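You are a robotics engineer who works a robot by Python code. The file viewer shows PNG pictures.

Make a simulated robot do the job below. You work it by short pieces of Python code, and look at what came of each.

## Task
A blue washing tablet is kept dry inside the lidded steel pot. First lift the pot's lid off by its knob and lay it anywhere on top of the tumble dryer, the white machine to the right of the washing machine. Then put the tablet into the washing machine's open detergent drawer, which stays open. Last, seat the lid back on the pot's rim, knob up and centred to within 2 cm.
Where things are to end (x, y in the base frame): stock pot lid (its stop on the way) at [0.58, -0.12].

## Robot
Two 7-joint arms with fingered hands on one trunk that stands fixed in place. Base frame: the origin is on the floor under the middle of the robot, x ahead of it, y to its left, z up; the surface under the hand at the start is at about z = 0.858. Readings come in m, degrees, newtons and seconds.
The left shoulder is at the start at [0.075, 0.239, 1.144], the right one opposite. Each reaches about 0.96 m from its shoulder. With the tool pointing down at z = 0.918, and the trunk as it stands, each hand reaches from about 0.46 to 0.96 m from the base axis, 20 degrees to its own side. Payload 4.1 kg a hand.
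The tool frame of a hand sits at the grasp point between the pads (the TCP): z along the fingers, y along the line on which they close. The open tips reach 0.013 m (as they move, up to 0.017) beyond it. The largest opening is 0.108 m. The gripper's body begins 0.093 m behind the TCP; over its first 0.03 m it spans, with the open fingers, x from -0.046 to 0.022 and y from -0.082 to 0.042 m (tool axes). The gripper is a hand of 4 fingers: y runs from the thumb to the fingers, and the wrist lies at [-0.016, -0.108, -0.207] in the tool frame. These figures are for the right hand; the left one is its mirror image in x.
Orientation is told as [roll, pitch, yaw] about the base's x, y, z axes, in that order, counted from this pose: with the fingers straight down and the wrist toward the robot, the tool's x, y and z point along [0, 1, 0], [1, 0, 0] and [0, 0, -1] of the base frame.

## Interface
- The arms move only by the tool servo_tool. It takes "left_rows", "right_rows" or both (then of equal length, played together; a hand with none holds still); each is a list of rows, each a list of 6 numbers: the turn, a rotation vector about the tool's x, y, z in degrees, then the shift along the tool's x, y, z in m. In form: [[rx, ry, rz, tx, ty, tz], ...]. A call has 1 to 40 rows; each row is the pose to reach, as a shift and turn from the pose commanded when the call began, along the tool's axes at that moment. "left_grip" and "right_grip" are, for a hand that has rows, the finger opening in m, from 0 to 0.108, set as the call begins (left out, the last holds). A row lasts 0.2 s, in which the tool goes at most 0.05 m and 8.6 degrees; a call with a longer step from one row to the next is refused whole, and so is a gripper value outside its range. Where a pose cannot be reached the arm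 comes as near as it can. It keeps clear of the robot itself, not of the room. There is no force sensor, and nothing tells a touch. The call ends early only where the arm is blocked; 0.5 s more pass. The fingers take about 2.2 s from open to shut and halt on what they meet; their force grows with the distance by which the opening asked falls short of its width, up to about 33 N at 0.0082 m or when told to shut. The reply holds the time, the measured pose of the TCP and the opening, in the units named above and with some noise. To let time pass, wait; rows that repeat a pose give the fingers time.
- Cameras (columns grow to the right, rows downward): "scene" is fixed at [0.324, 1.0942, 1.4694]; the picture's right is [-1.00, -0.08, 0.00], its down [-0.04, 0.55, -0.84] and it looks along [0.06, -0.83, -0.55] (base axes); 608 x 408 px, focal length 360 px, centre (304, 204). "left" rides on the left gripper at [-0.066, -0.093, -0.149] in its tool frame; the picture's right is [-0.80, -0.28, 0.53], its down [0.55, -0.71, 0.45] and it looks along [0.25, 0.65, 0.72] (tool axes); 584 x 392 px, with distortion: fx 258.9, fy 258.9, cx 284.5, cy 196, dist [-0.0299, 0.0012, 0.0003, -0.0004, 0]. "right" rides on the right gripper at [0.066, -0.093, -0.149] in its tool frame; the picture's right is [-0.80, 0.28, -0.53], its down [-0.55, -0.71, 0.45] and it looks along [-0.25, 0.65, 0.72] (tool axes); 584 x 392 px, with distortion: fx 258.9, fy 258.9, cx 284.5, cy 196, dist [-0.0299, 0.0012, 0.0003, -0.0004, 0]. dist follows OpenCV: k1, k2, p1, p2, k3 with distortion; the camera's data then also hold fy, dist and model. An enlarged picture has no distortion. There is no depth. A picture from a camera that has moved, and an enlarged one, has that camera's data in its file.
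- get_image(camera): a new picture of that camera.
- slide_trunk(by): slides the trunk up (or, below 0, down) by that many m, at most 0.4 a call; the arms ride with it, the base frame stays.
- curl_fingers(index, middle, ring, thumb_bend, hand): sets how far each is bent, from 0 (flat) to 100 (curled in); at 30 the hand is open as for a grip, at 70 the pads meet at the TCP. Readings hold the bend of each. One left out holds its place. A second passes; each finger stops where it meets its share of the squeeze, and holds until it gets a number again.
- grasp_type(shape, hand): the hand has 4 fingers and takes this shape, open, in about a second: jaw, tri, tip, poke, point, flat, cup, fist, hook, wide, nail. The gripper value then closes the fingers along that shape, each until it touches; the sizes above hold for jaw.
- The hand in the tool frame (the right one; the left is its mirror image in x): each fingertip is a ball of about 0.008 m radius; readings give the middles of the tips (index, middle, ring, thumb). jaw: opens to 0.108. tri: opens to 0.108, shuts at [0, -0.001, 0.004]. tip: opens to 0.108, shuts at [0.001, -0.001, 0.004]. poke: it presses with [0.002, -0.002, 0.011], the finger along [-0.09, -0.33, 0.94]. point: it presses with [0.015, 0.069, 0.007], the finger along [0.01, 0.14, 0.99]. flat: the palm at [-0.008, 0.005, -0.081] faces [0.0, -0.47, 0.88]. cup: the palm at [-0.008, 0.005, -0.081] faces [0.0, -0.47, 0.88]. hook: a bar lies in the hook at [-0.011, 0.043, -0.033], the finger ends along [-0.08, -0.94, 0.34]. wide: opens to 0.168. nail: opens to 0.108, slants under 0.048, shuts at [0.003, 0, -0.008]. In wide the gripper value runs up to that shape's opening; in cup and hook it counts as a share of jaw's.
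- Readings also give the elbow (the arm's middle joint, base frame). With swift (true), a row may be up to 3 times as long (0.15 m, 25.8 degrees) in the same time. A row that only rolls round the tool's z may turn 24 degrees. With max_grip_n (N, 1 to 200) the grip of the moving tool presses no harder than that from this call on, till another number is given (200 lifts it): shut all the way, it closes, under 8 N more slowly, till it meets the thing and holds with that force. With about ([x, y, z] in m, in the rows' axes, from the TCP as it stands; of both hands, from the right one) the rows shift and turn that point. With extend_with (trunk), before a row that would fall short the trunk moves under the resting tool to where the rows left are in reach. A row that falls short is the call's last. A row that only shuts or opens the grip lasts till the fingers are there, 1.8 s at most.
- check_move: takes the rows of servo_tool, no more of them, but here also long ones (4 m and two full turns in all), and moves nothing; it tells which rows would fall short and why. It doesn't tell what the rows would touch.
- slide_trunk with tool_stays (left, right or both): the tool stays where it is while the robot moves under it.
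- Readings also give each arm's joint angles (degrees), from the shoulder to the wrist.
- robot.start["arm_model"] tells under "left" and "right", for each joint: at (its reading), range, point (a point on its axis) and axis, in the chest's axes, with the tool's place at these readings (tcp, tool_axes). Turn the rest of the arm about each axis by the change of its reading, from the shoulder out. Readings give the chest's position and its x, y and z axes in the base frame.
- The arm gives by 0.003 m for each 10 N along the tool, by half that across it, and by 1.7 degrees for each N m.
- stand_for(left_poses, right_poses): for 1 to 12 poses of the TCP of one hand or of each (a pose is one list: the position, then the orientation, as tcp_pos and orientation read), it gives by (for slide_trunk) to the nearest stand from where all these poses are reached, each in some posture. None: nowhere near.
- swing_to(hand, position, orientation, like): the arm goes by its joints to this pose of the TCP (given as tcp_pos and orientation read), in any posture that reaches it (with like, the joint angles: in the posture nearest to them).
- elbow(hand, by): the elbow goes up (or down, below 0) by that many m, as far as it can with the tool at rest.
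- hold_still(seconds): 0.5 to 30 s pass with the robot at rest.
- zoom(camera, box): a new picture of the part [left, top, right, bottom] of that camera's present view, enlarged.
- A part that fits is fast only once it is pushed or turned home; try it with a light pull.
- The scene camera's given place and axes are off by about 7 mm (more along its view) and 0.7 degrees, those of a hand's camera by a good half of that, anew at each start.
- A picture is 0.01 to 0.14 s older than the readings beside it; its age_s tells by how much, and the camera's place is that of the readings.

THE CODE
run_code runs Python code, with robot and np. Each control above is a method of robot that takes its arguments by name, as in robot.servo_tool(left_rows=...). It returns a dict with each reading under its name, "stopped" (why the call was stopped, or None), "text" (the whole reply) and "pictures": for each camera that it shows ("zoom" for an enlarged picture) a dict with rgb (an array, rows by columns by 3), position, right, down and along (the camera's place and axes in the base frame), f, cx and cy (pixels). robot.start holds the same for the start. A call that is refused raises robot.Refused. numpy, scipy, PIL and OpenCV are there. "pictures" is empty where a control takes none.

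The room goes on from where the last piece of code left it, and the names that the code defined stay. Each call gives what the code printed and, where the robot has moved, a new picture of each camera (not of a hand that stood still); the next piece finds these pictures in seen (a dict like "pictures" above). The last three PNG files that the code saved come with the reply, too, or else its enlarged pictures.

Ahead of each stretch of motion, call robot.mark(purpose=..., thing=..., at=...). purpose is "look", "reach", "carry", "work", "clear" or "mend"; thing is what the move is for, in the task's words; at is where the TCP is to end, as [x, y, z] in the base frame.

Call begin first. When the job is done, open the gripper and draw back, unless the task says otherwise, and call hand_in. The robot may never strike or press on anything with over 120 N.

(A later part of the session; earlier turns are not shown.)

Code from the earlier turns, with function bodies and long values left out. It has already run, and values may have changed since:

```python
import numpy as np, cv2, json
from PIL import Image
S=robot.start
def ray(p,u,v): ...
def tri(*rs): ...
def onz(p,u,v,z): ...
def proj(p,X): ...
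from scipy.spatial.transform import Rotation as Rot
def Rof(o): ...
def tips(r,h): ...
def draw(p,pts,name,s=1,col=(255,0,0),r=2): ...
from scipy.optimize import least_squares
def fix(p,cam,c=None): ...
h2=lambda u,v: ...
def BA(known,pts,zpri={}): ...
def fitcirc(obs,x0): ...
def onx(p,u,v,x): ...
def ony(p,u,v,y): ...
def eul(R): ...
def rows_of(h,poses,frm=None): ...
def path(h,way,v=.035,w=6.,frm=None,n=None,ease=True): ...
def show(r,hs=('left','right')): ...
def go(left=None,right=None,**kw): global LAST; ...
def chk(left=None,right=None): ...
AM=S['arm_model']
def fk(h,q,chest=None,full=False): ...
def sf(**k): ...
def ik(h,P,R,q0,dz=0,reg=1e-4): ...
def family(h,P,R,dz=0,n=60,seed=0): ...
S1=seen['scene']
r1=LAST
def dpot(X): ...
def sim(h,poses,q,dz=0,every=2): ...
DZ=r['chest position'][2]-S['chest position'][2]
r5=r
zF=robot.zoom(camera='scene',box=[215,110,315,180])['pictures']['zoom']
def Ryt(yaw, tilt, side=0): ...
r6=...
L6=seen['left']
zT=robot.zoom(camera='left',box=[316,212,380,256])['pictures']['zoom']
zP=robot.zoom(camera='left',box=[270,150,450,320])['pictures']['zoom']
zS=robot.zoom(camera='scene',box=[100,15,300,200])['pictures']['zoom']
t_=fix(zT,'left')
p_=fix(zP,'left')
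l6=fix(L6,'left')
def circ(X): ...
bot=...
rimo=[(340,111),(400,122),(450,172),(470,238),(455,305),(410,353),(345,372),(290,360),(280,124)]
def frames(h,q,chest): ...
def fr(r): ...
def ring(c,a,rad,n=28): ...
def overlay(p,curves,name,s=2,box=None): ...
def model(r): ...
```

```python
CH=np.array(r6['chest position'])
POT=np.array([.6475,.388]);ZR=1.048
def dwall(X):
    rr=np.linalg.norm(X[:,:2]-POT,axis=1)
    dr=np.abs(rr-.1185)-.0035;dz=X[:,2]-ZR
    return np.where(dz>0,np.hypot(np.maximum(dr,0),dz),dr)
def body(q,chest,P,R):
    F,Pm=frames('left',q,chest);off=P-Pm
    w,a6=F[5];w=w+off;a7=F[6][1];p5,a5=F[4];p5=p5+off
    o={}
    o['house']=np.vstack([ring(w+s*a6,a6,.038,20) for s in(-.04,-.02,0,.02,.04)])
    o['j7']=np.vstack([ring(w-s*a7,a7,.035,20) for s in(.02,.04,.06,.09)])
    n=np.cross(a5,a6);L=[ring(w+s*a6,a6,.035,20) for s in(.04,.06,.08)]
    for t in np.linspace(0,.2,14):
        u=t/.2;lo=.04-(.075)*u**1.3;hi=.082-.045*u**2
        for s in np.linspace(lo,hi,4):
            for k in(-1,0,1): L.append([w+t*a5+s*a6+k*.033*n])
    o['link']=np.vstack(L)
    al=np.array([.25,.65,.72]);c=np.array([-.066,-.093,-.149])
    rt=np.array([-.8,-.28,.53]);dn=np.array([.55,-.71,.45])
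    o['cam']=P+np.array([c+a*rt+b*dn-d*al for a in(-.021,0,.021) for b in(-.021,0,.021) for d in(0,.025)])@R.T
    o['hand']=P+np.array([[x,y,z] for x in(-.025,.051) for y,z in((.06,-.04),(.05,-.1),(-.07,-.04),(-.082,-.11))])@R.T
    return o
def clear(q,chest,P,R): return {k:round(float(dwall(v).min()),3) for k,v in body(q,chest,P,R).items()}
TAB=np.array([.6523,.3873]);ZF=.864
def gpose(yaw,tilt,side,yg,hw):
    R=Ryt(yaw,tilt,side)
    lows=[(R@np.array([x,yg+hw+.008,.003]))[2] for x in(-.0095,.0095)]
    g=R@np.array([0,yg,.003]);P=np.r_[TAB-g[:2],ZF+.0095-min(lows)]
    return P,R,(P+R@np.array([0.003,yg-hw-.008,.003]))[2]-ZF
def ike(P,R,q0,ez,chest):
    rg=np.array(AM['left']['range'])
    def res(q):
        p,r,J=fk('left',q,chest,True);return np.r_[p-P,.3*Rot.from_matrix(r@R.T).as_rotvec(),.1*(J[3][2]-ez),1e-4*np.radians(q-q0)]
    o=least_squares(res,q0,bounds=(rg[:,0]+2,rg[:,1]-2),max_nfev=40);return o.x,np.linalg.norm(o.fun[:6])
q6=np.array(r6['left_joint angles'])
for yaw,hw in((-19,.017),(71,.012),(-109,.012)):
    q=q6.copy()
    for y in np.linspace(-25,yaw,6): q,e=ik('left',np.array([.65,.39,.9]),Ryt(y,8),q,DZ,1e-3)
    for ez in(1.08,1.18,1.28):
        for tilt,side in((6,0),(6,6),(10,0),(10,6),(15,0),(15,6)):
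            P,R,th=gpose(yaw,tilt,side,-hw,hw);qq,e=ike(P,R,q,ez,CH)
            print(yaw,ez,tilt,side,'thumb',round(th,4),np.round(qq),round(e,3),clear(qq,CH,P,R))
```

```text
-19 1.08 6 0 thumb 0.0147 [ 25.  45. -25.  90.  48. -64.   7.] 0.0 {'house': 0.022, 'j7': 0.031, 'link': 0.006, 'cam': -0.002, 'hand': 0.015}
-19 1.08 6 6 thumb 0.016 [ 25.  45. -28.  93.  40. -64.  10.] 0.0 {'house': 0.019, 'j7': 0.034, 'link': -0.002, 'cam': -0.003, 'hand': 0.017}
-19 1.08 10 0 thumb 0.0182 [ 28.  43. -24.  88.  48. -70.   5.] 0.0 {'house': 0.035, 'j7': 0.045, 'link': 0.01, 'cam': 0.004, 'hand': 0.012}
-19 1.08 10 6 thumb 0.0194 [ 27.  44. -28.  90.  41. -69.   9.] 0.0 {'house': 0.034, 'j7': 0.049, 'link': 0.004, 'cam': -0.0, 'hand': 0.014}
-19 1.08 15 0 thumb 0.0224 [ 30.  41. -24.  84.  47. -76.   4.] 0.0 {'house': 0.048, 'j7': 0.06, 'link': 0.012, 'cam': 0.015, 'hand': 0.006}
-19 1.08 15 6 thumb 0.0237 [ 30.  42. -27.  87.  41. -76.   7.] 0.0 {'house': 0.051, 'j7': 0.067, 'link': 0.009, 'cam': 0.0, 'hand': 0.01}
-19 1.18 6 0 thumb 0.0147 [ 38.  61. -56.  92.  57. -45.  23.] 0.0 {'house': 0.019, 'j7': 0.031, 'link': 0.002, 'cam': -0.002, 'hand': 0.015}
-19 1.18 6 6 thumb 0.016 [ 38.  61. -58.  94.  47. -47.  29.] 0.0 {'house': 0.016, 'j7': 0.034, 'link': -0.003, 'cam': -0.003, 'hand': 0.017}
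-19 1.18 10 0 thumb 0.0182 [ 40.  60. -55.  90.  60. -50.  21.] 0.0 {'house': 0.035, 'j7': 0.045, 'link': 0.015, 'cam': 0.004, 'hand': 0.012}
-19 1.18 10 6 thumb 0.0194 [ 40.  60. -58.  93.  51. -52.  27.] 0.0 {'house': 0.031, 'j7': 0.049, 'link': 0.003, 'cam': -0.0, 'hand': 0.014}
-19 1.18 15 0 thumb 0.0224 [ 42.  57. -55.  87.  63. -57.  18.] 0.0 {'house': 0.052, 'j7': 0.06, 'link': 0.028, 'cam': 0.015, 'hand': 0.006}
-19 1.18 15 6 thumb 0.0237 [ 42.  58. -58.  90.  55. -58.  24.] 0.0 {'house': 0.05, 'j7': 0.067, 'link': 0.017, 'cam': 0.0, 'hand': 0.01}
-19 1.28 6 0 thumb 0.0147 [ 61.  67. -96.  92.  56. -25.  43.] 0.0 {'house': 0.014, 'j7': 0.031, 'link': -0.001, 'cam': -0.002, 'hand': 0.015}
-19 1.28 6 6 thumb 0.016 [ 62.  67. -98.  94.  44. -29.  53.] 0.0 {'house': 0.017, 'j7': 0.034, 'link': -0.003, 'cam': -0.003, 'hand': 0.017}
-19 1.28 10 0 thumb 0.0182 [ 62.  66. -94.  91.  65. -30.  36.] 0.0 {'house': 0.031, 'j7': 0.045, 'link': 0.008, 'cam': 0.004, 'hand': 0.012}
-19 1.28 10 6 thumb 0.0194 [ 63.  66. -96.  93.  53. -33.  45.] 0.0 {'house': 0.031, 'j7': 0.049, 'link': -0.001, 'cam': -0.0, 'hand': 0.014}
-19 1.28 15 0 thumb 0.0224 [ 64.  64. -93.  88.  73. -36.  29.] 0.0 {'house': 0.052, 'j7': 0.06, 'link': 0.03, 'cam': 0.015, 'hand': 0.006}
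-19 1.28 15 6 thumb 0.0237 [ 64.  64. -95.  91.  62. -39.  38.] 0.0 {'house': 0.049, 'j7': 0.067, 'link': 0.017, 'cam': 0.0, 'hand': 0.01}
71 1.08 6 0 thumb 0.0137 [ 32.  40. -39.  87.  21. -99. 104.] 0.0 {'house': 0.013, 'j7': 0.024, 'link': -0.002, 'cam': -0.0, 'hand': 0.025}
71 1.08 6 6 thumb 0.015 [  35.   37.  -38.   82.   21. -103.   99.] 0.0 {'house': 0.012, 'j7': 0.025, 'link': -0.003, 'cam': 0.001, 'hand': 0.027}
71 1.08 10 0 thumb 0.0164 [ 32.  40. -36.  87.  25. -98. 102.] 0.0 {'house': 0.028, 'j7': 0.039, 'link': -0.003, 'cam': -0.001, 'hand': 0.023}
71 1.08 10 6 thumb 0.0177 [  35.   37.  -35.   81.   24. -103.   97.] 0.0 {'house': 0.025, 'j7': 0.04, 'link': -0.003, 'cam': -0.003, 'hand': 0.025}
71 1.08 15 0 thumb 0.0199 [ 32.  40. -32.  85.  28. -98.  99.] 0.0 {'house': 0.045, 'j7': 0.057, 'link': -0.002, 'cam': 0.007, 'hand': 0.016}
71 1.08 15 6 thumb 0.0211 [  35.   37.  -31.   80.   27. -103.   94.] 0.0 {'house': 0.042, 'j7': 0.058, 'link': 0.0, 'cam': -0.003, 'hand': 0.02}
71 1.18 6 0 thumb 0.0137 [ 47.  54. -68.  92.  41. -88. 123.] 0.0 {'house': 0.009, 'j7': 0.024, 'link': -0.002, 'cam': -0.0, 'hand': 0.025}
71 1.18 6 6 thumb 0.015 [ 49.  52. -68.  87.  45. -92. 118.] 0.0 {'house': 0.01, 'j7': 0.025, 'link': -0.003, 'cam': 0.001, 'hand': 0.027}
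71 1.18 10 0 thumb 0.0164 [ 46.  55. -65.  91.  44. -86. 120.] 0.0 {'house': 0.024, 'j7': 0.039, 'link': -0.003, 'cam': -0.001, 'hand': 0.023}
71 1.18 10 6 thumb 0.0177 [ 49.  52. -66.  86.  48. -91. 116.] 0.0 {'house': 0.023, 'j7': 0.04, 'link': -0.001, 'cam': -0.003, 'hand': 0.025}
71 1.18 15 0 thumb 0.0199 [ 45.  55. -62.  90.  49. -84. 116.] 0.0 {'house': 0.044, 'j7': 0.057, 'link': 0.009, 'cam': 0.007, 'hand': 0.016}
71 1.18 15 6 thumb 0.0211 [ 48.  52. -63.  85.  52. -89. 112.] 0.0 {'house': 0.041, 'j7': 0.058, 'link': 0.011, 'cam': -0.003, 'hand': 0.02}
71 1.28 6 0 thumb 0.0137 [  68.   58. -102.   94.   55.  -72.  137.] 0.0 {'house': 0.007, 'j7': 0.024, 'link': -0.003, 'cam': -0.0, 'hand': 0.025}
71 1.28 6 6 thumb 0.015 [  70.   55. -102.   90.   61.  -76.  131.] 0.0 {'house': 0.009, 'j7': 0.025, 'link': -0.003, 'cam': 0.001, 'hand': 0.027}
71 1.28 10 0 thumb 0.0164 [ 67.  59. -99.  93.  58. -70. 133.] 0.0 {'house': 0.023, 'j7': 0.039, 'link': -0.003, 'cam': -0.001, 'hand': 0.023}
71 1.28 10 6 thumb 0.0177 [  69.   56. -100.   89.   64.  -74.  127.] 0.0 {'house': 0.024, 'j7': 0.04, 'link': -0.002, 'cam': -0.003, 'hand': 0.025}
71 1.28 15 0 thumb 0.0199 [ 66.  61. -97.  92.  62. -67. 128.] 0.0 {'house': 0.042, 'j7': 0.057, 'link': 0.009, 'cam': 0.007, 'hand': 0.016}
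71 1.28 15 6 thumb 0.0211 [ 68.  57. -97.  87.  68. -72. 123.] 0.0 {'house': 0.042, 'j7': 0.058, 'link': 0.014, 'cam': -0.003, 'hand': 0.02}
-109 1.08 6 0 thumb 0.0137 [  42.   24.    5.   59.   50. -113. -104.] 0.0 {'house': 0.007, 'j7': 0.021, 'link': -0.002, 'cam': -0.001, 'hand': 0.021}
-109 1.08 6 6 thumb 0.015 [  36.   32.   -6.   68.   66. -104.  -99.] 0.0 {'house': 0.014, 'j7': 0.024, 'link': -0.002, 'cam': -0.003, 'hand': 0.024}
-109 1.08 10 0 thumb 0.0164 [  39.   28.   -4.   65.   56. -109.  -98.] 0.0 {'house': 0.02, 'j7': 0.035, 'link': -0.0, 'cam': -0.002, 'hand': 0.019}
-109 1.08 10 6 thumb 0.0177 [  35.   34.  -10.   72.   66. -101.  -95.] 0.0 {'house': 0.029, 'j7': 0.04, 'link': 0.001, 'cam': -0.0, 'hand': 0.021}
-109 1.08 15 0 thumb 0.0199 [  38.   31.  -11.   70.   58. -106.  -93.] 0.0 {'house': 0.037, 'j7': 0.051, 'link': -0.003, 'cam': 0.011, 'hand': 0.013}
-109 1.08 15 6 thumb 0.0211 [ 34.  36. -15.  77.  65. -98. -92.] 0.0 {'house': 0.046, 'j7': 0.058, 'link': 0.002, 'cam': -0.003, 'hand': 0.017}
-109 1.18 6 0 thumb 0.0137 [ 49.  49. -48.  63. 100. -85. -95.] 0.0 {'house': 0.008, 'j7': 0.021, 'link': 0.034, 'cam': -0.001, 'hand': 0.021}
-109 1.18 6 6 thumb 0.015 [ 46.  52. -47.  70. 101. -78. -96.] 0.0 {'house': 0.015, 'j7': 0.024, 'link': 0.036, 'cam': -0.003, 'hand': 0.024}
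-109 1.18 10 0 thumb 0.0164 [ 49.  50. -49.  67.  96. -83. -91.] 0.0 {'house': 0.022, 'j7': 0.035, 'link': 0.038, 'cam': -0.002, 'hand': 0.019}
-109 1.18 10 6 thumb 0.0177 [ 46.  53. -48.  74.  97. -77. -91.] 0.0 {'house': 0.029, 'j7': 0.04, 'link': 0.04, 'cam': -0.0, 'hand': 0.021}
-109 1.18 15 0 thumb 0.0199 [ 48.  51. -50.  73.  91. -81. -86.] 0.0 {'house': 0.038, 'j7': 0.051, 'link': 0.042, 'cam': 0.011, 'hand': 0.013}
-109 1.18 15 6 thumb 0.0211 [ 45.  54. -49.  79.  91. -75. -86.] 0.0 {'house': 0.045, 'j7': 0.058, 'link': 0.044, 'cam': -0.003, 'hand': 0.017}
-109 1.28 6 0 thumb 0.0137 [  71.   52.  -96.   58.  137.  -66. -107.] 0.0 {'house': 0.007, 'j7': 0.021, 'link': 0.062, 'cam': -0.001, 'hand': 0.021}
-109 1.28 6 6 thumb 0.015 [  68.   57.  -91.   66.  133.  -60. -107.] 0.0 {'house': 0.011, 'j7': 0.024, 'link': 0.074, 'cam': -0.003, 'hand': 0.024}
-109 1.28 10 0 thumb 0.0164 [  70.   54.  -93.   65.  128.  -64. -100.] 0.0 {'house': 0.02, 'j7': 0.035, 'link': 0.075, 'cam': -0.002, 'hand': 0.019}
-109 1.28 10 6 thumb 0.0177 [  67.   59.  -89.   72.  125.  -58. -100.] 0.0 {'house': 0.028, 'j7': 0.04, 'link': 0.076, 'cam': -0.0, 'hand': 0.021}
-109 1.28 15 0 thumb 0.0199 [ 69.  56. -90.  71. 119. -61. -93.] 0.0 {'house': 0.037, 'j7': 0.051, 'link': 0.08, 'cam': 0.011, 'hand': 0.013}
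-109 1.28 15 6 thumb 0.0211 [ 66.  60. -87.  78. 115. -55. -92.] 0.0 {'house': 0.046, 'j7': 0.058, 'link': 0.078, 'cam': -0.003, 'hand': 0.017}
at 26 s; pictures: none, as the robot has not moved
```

```python
for yaw,hw in((-19,.017),):
    q=q6.copy()
    for ez in(1.14,1.22):
      for yg in(-.017,-.022):
        for tilt in (4,7,10):
          for side in(-5,-9,-13):
            P,R,th=gpose(yaw,tilt,side,yg,hw);qq,e=ike(P,R,q,ez,CH)
            print(ez,yg,tilt,side,'thumb',round(th,4),np.round(qq),clear(qq,CH,P,R))
```

```text
1.14 -0.017 4 -5 thumb 0.0135 [ 31.  56. -41.  90.  61. -50.  13.] {'house': 0.01, 'j7': 0.017, 'link': 0.008, 'cam': -0.001, 'hand': 0.014}
1.14 -0.017 4 -9 thumb 0.014 [ 31.  56. -39.  88.  67. -50.   9.] {'house': -0.0, 'j7': 0.009, 'link': 0.012, 'cam': 0.005, 'hand': 0.012}
1.14 -0.017 4 -13 thumb 0.0144 [ 31.  55. -37.  85.  73. -51.   5.] {'house': -0.002, 'j7': 0.001, 'link': 0.013, 'cam': 0.01, 'hand': 0.008}
1.14 -0.017 7 -5 thumb 0.0161 [ 32.  55. -40.  88.  62. -54.  12.] {'house': 0.016, 'j7': 0.027, 'link': 0.015, 'cam': 0.006, 'hand': 0.012}
1.14 -0.017 7 -9 thumb 0.0165 [ 32.  55. -39.  86.  68. -54.   8.] {'house': 0.007, 'j7': 0.018, 'link': 0.018, 'cam': 0.013, 'hand': 0.008}
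1.14 -0.017 7 -13 thumb 0.0169 [ 33.  54. -37.  83.  73. -55.   4.] {'house': -0.003, 'j7': 0.008, 'link': 0.017, 'cam': 0.019, 'hand': 0.005}
1.14 -0.017 10 -5 thumb 0.0187 [ 34.  54. -40.  87.  63. -58.  11.] {'house': 0.024, 'j7': 0.036, 'link': 0.022, 'cam': 0.014, 'hand': 0.008}
1.14 -0.017 10 -9 thumb 0.0191 [ 34.  54. -38.  84.  68. -58.   7.] {'house': 0.013, 'j7': 0.026, 'link': 0.022, 'cam': 0.022, 'hand': 0.005}
1.14 -0.017 10 -13 thumb 0.0194 [ 34.  53. -37.  81.  74. -59.   4.] {'house': 0.002, 'j7': 0.015, 'link': 0.021, 'cam': 0.029, 'hand': 0.002}
1.14 -0.022 4 -5 thumb 0.0135 [ 31.  56. -41.  89.  61. -50.  13.] {'house': 0.01, 'j7': 0.021, 'link': 0.009, 'cam': 0.003, 'hand': 0.01}
1.14 -0.022 4 -9 thumb 0.014 [ 32.  55. -39.  87.  67. -50.   9.] {'house': 0.003, 'j7': 0.012, 'link': 0.013, 'cam': 0.009, 'hand': 0.008}
1.14 -0.022 4 -13 thumb 0.0144 [ 32.  55. -38.  84.  73. -51.   5.] {'house': -0.002, 'j7': 0.002, 'link': 0.013, 'cam': 0.014, 'hand': 0.004}
1.14 -0.022 7 -5 thumb 0.0161 [ 33.  55. -41.  87.  62. -54.  12.] {'house': 0.018, 'j7': 0.03, 'link': 0.016, 'cam': 0.01, 'hand': 0.008}
1.14 -0.022 7 -9 thumb 0.0165 [ 33.  54. -39.  85.  68. -54.   8.] {'house': 0.007, 'j7': 0.021, 'link': 0.018, 'cam': 0.017, 'hand': 0.004}
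1.14 -0.022 7 -13 thumb 0.0169 [ 33.  54. -37.  82.  74. -55.   4.] {'house': -0.001, 'j7': 0.01, 'link': 0.017, 'cam': 0.023, 'hand': 0.001}
1.14 -0.022 10 -5 thumb 0.0187 [ 34.  53. -41.  86.  63. -58.  11.] {'house': 0.025, 'j7': 0.039, 'link': 0.022, 'cam': 0.017, 'hand': 0.004}
1.14 -0.022 10 -9 thumb 0.0191 [ 35.  53. -39.  83.  68. -58.   7.] {'house': 0.013, 'j7': 0.028, 'link': 0.022, 'cam': 0.026, 'hand': 0.001}
1.14 -0.022 10 -13 thumb 0.0194 [ 35.  53. -37.  80.  74. -59.   3.] {'house': 0.004, 'j7': 0.017, 'link': 0.021, 'cam': 0.033, 'hand': -0.002}
1.22 -0.017 4 -5 thumb 0.0135 [ 45.  66. -68.  91.  66. -34.  24.] {'house': 0.01, 'j7': 0.017, 'link': -0.0, 'cam': -0.001, 'hand': 0.014}
1.22 -0.017 4 -9 thumb 0.014 [ 45.  65. -67.  89.  75. -33.  17.] {'house': 0.003, 'j7': 0.009, 'link': 0.009, 'cam': 0.005, 'hand': 0.012}
1.22 -0.017 4 -13 thumb 0.0144 [ 45.  65. -65.  86.  85. -34.  10.] {'house': -0.002, 'j7': 0.001, 'link': 0.017, 'cam': 0.01, 'hand': 0.008}
1.22 -0.017 7 -5 thumb 0.0161 [ 46.  64. -68.  90.  69. -38.  22.] {'house': 0.02, 'j7': 0.027, 'link': 0.013, 'cam': 0.006, 'hand': 0.012}
1.22 -0.017 7 -9 thumb 0.0165 [ 46.  64. -66.  87.  78. -38.  15.] {'house': 0.01, 'j7': 0.018, 'link': 0.022, 'cam': 0.013, 'hand': 0.008}
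1.22 -0.017 7 -13 thumb 0.0169 [ 46.  64. -65.  84.  87. -38.   9.] {'house': -0.003, 'j7': 0.008, 'link': 0.026, 'cam': 0.019, 'hand': 0.005}
1.22 -0.017 10 -5 thumb 0.0187 [ 47.  63. -67.  88.  72. -42.  19.] {'house': 0.027, 'j7': 0.036, 'link': 0.024, 'cam': 0.014, 'hand': 0.008}
1.22 -0.017 10 -9 thumb 0.0191 [ 47.  63. -66.  85.  80. -42.  13.] {'house': 0.014, 'j7': 0.026, 'link': 0.033, 'cam': 0.022, 'hand': 0.005}
1.22 -0.017 10 -13 thumb 0.0194 [ 48.  63. -65.  82.  88. -42.   7.] {'house': 0.002, 'j7': 0.015, 'link': 0.034, 'cam': 0.029, 'hand': 0.002}
1.22 -0.022 4 -5 thumb 0.0135 [ 46.  65. -69.  90.  66. -34.  24.] {'house': 0.014, 'j7': 0.021, 'link': 0.005, 'cam': 0.003, 'hand': 0.01}
1.22 -0.022 4 -9 thumb 0.014 [ 46.  65. -67.  88.  76. -33.  17.] {'house': 0.005, 'j7': 0.012, 'link': 0.013, 'cam': 0.009, 'hand': 0.008}
1.22 -0.022 4 -13 thumb 0.0144 [ 46.  64. -66.  85.  85. -34.  10.] {'house': -0.002, 'j7': 0.002, 'link': 0.02, 'cam': 0.014, 'hand': 0.004}
1.22 -0.022 7 -5 thumb 0.0161 [ 47.  64. -68.  89.  70. -38.  21.] {'house': 0.022, 'j7': 0.03, 'link': 0.014, 'cam': 0.01, 'hand': 0.008}
1.22 -0.022 7 -9 thumb 0.0165 [ 47.  64. -67.  86.  78. -37.  15.] {'house': 0.009, 'j7': 0.021, 'link': 0.024, 'cam': 0.017, 'hand': 0.004}
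1.22 -0.022 7 -13 thumb 0.0169 [ 47.  63. -66.  83.  87. -38.   8.] {'house': -0.001, 'j7': 0.01, 'link': 0.027, 'cam': 0.023, 'hand': 0.001}
1.22 -0.022 10 -5 thumb 0.0187 [ 48.  63. -68.  87.  73. -42.  19.] {'house': 0.028, 'j7': 0.039, 'link': 0.026, 'cam': 0.017, 'hand': 0.004}
1.22 -0.022 10 -9 thumb 0.0191 [ 48.  62. -67.  84.  80. -41.  13.] {'house': 0.015, 'j7': 0.028, 'link': 0.034, 'cam': 0.026, 'hand': 0.001}
1.22 -0.022 10 -13 thumb 0.0194 [ 48.  62. -66.  81.  89. -42.   7.] {'house': 0.004, 'j7': 0.017, 'link': 0.035, 'cam': 0.033, 'hand': -0.002}
at 26 s; pictures: none, as the robot has not moved
```

```python
robot.mark(purpose='reach',thing='blue washing tablet',at=[.672,.380,.872])
r=robot.curl_fingers(hand='left',index=74,middle=74,thumb_bend=29);show(r,['left']);print(r['left_fingertips']);r7=r
zS2=robot.zoom(camera='scene',box=[130,100,240,185])['pictures']['zoom']
draw(fix(zS2,'scene'),tips(r,'left'),'a.png',2)
```

```text
t 28.1 stopped None
left [0.6413, 0.3998, 1.1158] [-0.1, 20.0, -25.1] open 0.0475 bend [74.0, 74.0, 95.0, 31.0] q [53.9, 70.4, -41.6, 100.5, 81.9, -83.4, 13.6] elbow [0.3013, 0.555, 1.2902]
[[-0.0059, -0.002, -0.0016], [0.0098, -0.0019, -0.0035], [0.0275, -0.0081, -0.0599], [0.0077, -0.0629, 0.0012]]
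at 28 s; pictures: scene, left, a.png
```

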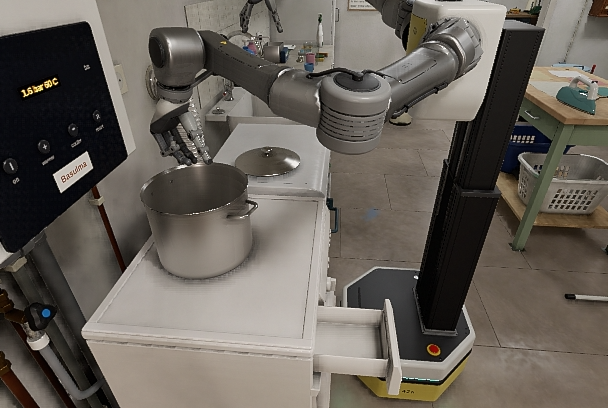

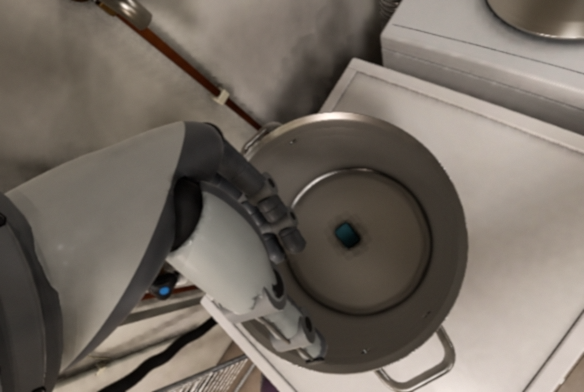

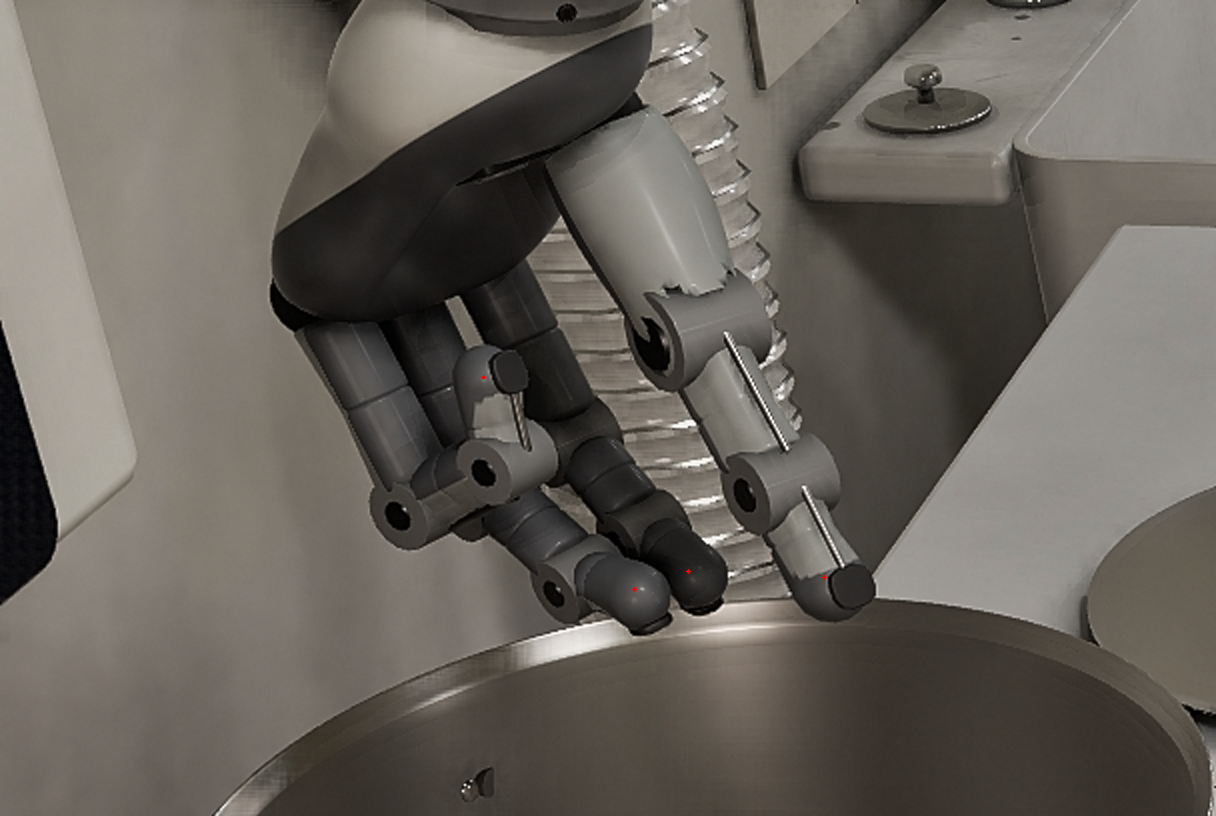

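```python
_body=body
def body(q,chest,P,R):
    o=_body(q,chest,P,R)
    o['hand']=P+np.array([[x,y,z] for x in(-.02,.04) for y,z in((.042,-.04),(.052,-.085),(-.075,-.04),(-.082,-.11))]+[[.051,-.03,-.12],[.051,.02,-.1]])@R.T
    return o
RT=Ryt(-19,7,-6)
def tabpose(T,zc):   # zc: height of the finger tips' middles
    g=RT@np.array([.003,-.002-.008-.003-.017,0]);f=RT@np.array([.002,-.002,-.0025])
    return np.r_[T-g[:2],zc-f[2]]
PT=tabpose(TAB,ZF+.0105);print(PT)
print('tips',PT+np.array(r7['left_fingertips'])@RT.T, 'thumb shut',PT+RT@np.array([.006,-.052,.003]))
pl=path('left',[(np.r_[PT[:2]+[-.008,.003],1.03],Ryt(-21,12,-4)),(np.r_[PT[:2],.96],RT),(np.r_[PT[:2],.915],RT)],v=.028)
q=np.array(r7['left_joint angles'])
for P,R in pl+[(PT,RT)]:
    q,e=ik('left',P,R,q,DZ,1e-3);print(P.round(3),np.round(q),clear(q,CH,P,R))
c=chk(left=pl+[(PT,RT)])
```

```text
[0.6794 0.3744 0.872 ]
tips [[0.6758 0.3696 0.8744]
 [0.6813 0.3845 0.8747]
 [0.6896 0.4065 0.9292]
 [0.6229 0.4027 0.8776]] thumb shut [0.6323 0.3973 0.8747]
[0.644 0.397 1.107] [ 54.  69. -42.  99.  81. -82.  13.] {'house': 0.257, 'j7': 0.203, 'link': 0.238, 'cam': 0.219, 'hand': 0.097}
[0.652 0.391 1.09 ] [ 52.  68. -42.  98.  79. -79.  14.] {'house': 0.24, 'j7': 0.186, 'link': 0.221, 'cam': 0.202, 'hand': 0.08}
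[0.661 0.384 1.067] [ 50.  66. -42.  97.  77. -75.  15.] {'house': 0.215, 'j7': 0.164, 'link': 0.199, 'cam': 0.178, 'hand': 0.058}
[0.669 0.379 1.044] [ 48.  65. -42.  96.  75. -71.  16.] {'house': 0.189, 'j7': 0.141, 'link': 0.176, 'cam': 0.153, 'hand': 0.039}
[0.673 0.377 1.019] [ 45.  64. -42.  96.  73. -67.  16.] {'house': 0.161, 'j7': 0.117, 'link': 0.153, 'cam': 0.128, 'hand': 0.028}
[0.677 0.375 0.994] [ 42.  63. -42.  95.  71. -63.  16.] {'house': 0.132, 'j7': 0.093, 'link': 0.127, 'cam': 0.101, 'hand': 0.02}
[0.679 0.374 0.968] [ 40.  61. -42.  94.  69. -59.  16.] {'house': 0.104, 'j7': 0.072, 'link': 0.101, 'cam': 0.075, 'hand': 0.008}
[0.679 0.374 0.943] [ 39.  60. -43.  92.  68. -57.  16.] {'house': 0.079, 'j7': 0.058, 'link': 0.077, 'cam': 0.052, 'hand': 0.008}
[0.679 0.374 0.924] [ 38.  59. -44.  90.  67. -55.  15.] {'house': 0.061, 'j7': 0.053, 'link': 0.06, 'cam': 0.038, 'hand': 0.008}
[0.679 0.374 0.915] [ 37.  58. -44.  90.  66. -55.  14.] {'house': 0.053, 'j7': 0.05, 'link': 0.052, 'cam': 0.033, 'hand': 0.008}
[0.679 0.374 0.872] [ 36.  55. -45.  85.  65. -51.  12.] {'house': 0.017, 'j7': 0.033, 'link': 0.014, 'cam': 0.016, 'hand': 0.008}
every row is in reach
left fingertips at the last pose, as now bent (base frame): [[0.676, 0.37, 0.875], [0.682, 0.384, 0.874], [0.689, 0.406, 0.929], [0.623, 0.403, 0.878]]
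at 28 s; pictures: scene
```

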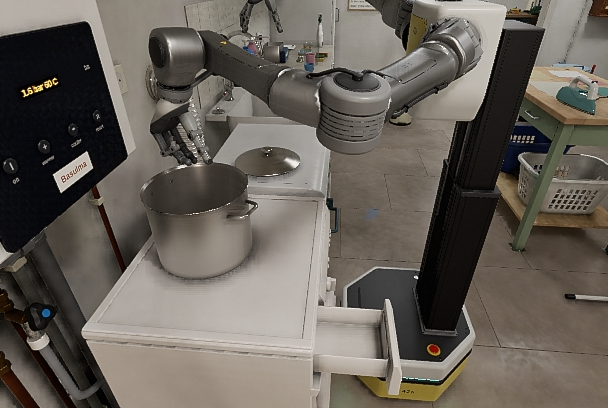

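```python
robot.mark(purpose='reach',thing='blue washing tablet',at=list(map(float,PT)))
r=go(left=pl,max_grip_n=12);r8=r;print(r['left_fingertips'])
zS3=robot.zoom(camera='scene',box=[110,100,290,230])['pictures']['zoom']
u=proj(fix(r['pictures']['left'],'left'),np.r_[TAB,.875])[0] if r['pictures'] else np.array([330,290.]);print(u)
zT2=robot.zoom(camera='left',box=[int(u[0]-54),int(u[1]-40),int(u[0]+54),int(u[1]+36)])['pictures']['zoom']
def tabbox(T,yaw,z,a=.017,b=.012):
    d=np.array([np.cos(np.radians(yaw)),np.sin(np.radians(yaw))]);n=np.array([-d[1],d[0]])
    return np.array([np.r_[T+i*a*d+j*b*n,z] for i,j in((1,1),(1,-1),(-1,-1),(-1,1))])
overlay(fix(zT2,'left'),[tabbox(TAB,-19,.878),tabbox(TAB,-19,.864)],'a.png')
draw(fix(zS3,'scene'),[[0,0,5]],'b.png',2)
```

```text
t 30.5 stopped None
left [0.6787, 0.374, 0.9144] [-6.1, 7.2, -19.8] open 0.0477 bend [74.0, 74.0, 95.0, 31.0] q [36.8, 58.6, -43.9, 90.8, 66.0, -54.5, 15.1] elbow [0.2823, 0.5324, 1.1724]
left err [-0.0007 -0.0004 -0.0006]
[[-0.0059, -0.002, -0.0016], [0.0098, -0.0019, -0.0035], [0.0275, -0.0081, -0.0599], [0.0077, -0.0629, 0.0012]]
[330. 290.]
at 31 s; pictures: scene, left, a.png, b.png
```

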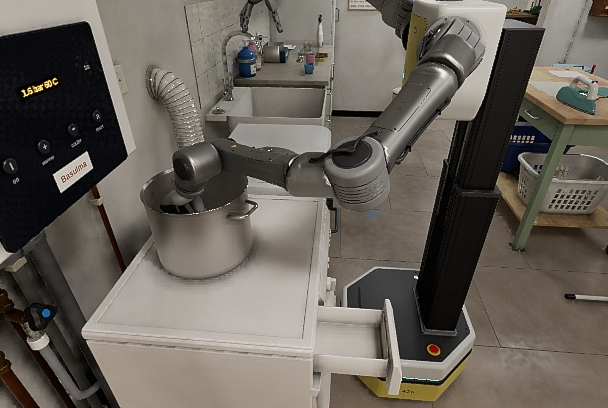

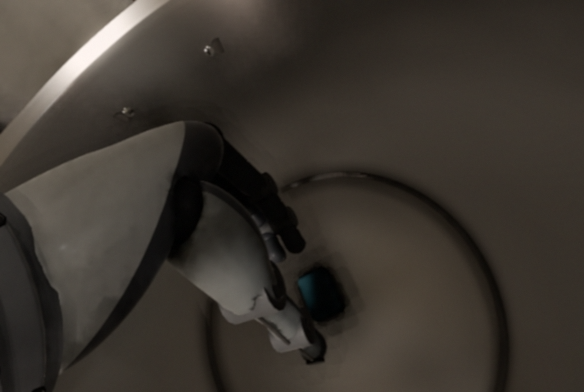

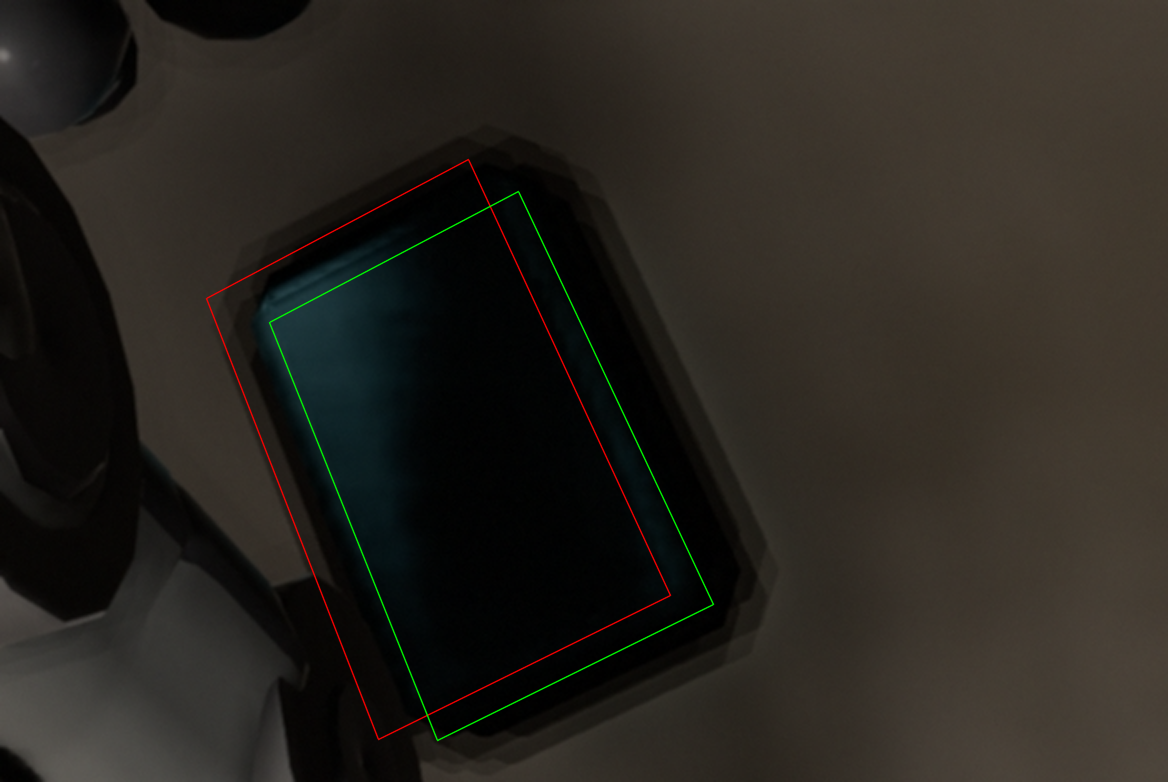

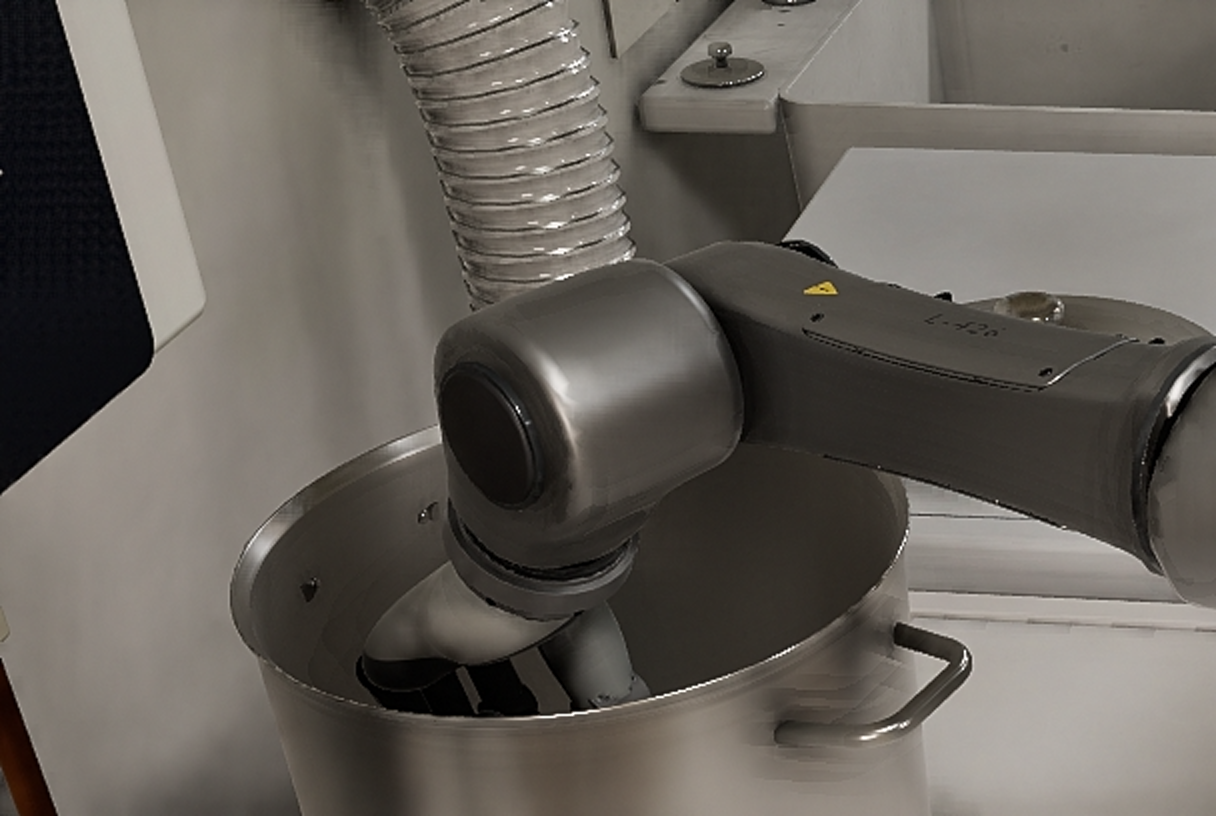

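```python
L8=seen['left']
def bright(p,g=.5,k=1.6):
    q=dict(p);q['rgb']=np.clip((p['rgb']/255.)**g*255*k,0,255).astype(np.uint8);return q
draw(bright(zT2),[[0,0,5]],'a.png',2);draw(bright(zT),[[0,0,5]],'b.png',2);draw(bright(L8,.6,1.4),[[0,0,5]],'c.png',2)
```

```text
at 31 s; pictures: a.png, b.png, c.png
```

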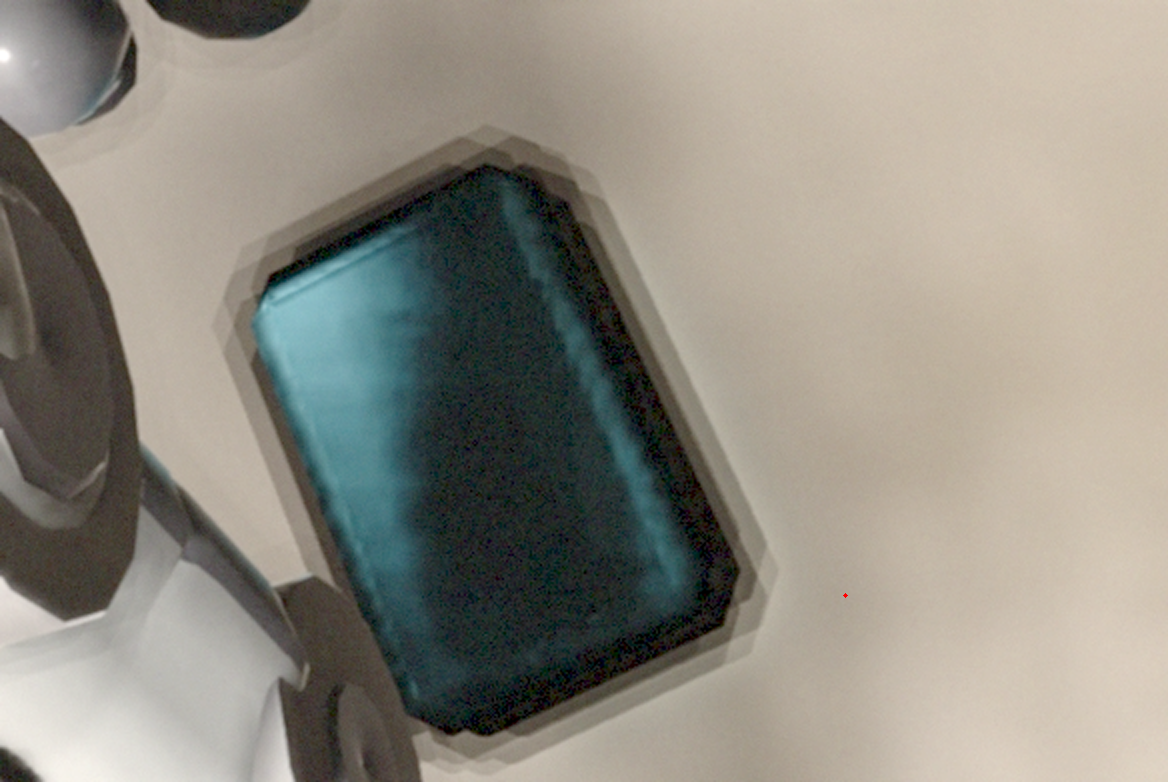

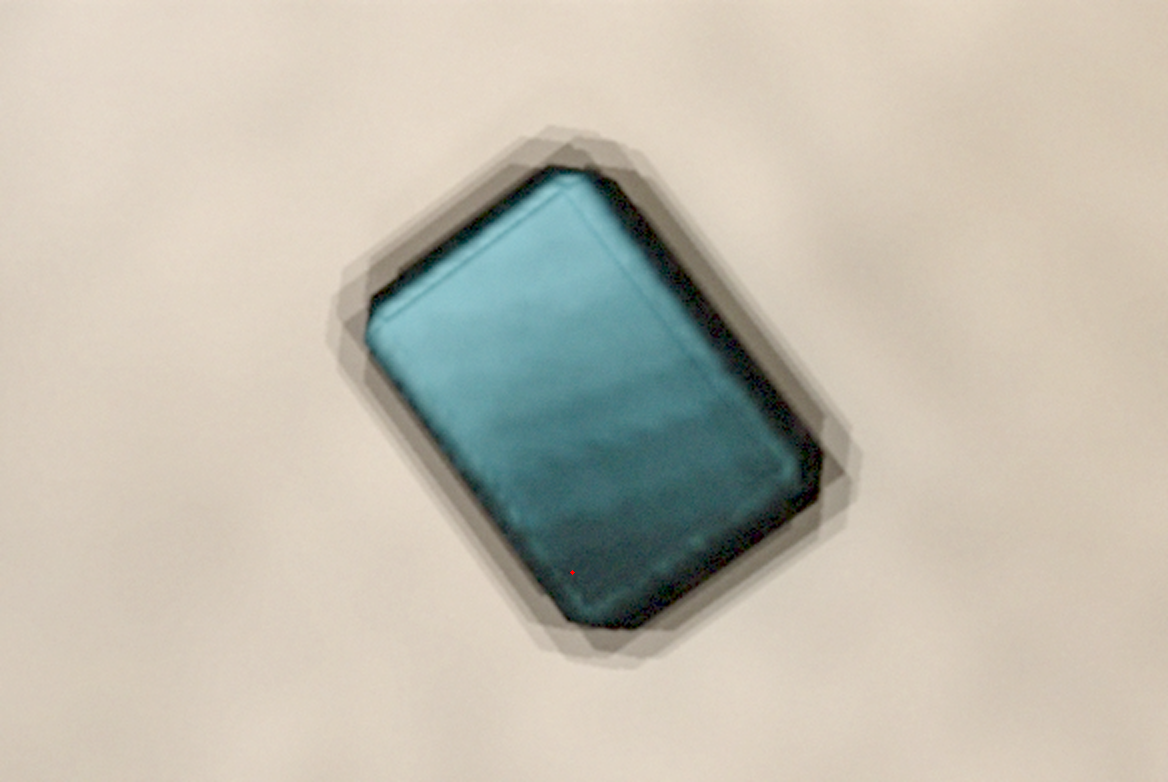

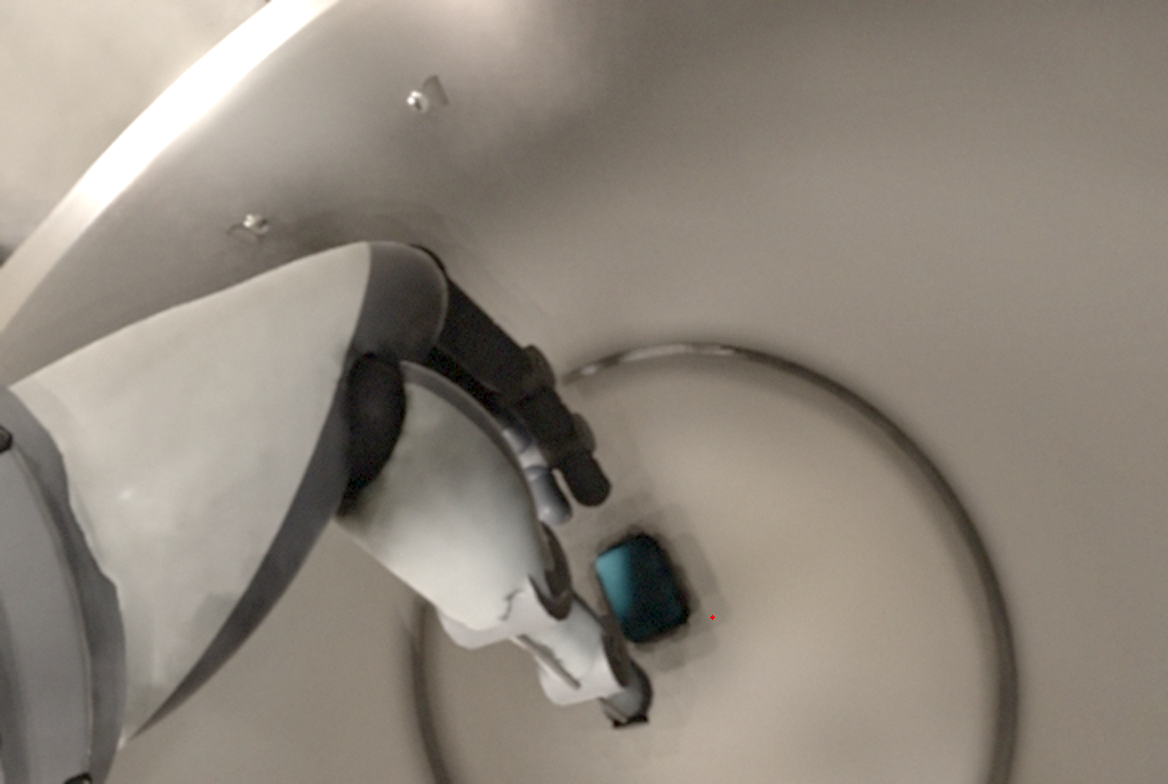

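```python
t2=fix(zT2,'left');l8=fix(L8,'left')
A_=[(383,322),(566,188),(782,468),(590,604)];B_=[(272,306),(496,190),(680,590),(425,700)]
for z in(.868,.872,.876,.88):
    Ca=np.array([onz(t_,*h2(*u),z) for u in A_]);Cb=np.array([onz(t2,*h2(*u),z) for u in B_])
    print(z,Ca.mean(0),Cb.mean(0),np.linalg.norm(Ca-np.roll(Ca,1,0),axis=1),np.linalg.norm(Cb-np.roll(Cb,1,0),axis=1),np.degrees(np.arctan2(*((Cb[0]+Cb[1]-Cb[2]-Cb[3])[[1,0]]))))
bot2=[h2(*u) for u in[(570,372),(690,343),(800,366),(900,430),(975,530),(1012,640),(1015,740),(413,650),(428,750)]]
for z in(.86,.865,.87,.875): print('floor',z,circ(np.array([onz(l8,*u,z) for u in bot2])),circ(np.array([onz(p_,*u,z) for u in bot])))
print(l8['position'])
print('tip rays',[ (np.array(r8['left_tcp_pos'])+Rof(r8['left_orientation'])@np.array(t)) for t in r8['left_fingertips']])
print(proj(l8,tips(r8,'left'))*2)
```

```text
0.868 [0.6536 0.3877 0.868 ] [0.653  0.3867 0.868 ] [0.0308 0.0207 0.0308 0.0208] [0.0316 0.0211 0.0324 0.0214] -19.561373446758534
0.872 [0.6529 0.3874 0.872 ] [0.6519 0.3861 0.872 ] [0.0305 0.0205 0.0305 0.0206] [0.031  0.0207 0.0318 0.021 ] -19.561373446758445
0.876 [0.6522 0.3872 0.876 ] [0.6507 0.3855 0.876 ] [0.0302 0.0203 0.0302 0.0204] [0.0304 0.0203 0.0312 0.0206] -19.561373446758605
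0.88 [0.6515 0.3869 0.88  ] [0.6496 0.3848 0.88  ] [0.0299 0.0201 0.0299 0.0202] [0.0298 0.0199 0.0306 0.0202] -19.561373446758566
floor 0.86 (array([0.6478, 0.3877, 0.1182]), np.float64(0.0005)) (array([0.6482, 0.3883, 0.1171]), np.float64(0.0008))
floor 0.865 (array([0.6466, 0.3869, 0.1155]), np.float64(0.0005)) (array([0.6474, 0.388 , 0.1158]), np.float64(0.0008))
floor 0.87 (array([0.6453, 0.3861, 0.1128]), np.float64(0.0005)) (array([0.6466, 0.3876, 0.1144]), np.float64(0.0008))
floor 0.875 (array([0.6441, 0.3853, 0.1101]), np.float64(0.0005)) (array([0.6458, 0.3873, 0.113 ]), np.float64(0.0007))
[0.5943 0.3538 1.0784]
tip rays [array([0.6752, 0.3692, 0.9169]), array([0.6806, 0.3841, 0.9171]), array([0.6892, 0.406 , 0.9716]), array([0.6223, 0.4023, 0.9203])]
[[586.2084 485.7044]
 [547.1408 506.1852]
 [385.8973 497.9185]
 [617.6161 690.825 ]]
at 31 s; pictures: none, as the robot has not moved
```

```python
TAB=np.array([.6517,.3868]);PT=tabpose(TAB,.872)+[.0004,.0003,0];print(PT)
robot.mark(purpose='reach',thing='blue washing tablet',at=list(map(float,PT)))
r=go(left=[(np.r_[PT[:2],z],RT) for z in(.906,.893,.882,.875,.871,PT[2])]);r9=r;print(tips(r,'left'))
zS4=robot.zoom(camera='scene',box=[110,100,290,230])['pictures']['zoom']
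zT3=robot.zoom(camera='left',box=[250,215,370,345])['pictures']['zoom']
draw(bright(zT3),[[0,0,5]],'a.png',2);draw(zS4,[[0,0,5]],'b.png',2)
```

```text
[0.6792 0.3742 0.8695]
t 32.1 stopped None
left [0.6788, 0.3746, 0.8703] [-6.1, 7.1, -19.9] open 0.0476 bend [74.0, 74.0, 95.0, 31.0] q [35.2, 55.2, -45.2, 86.1, 64.1, -50.9, 12.7] elbow [0.282, 0.5187, 1.149]
left err [-0.0004  0.0004  0.0008]
[[0.6753 0.3698 0.8727]
 [0.6808 0.3847 0.873 ]
 [0.6893 0.4066 0.9275]
 [0.6224 0.403  0.8761]]
at 32 s; pictures: scene, left, a.png, b.png
```

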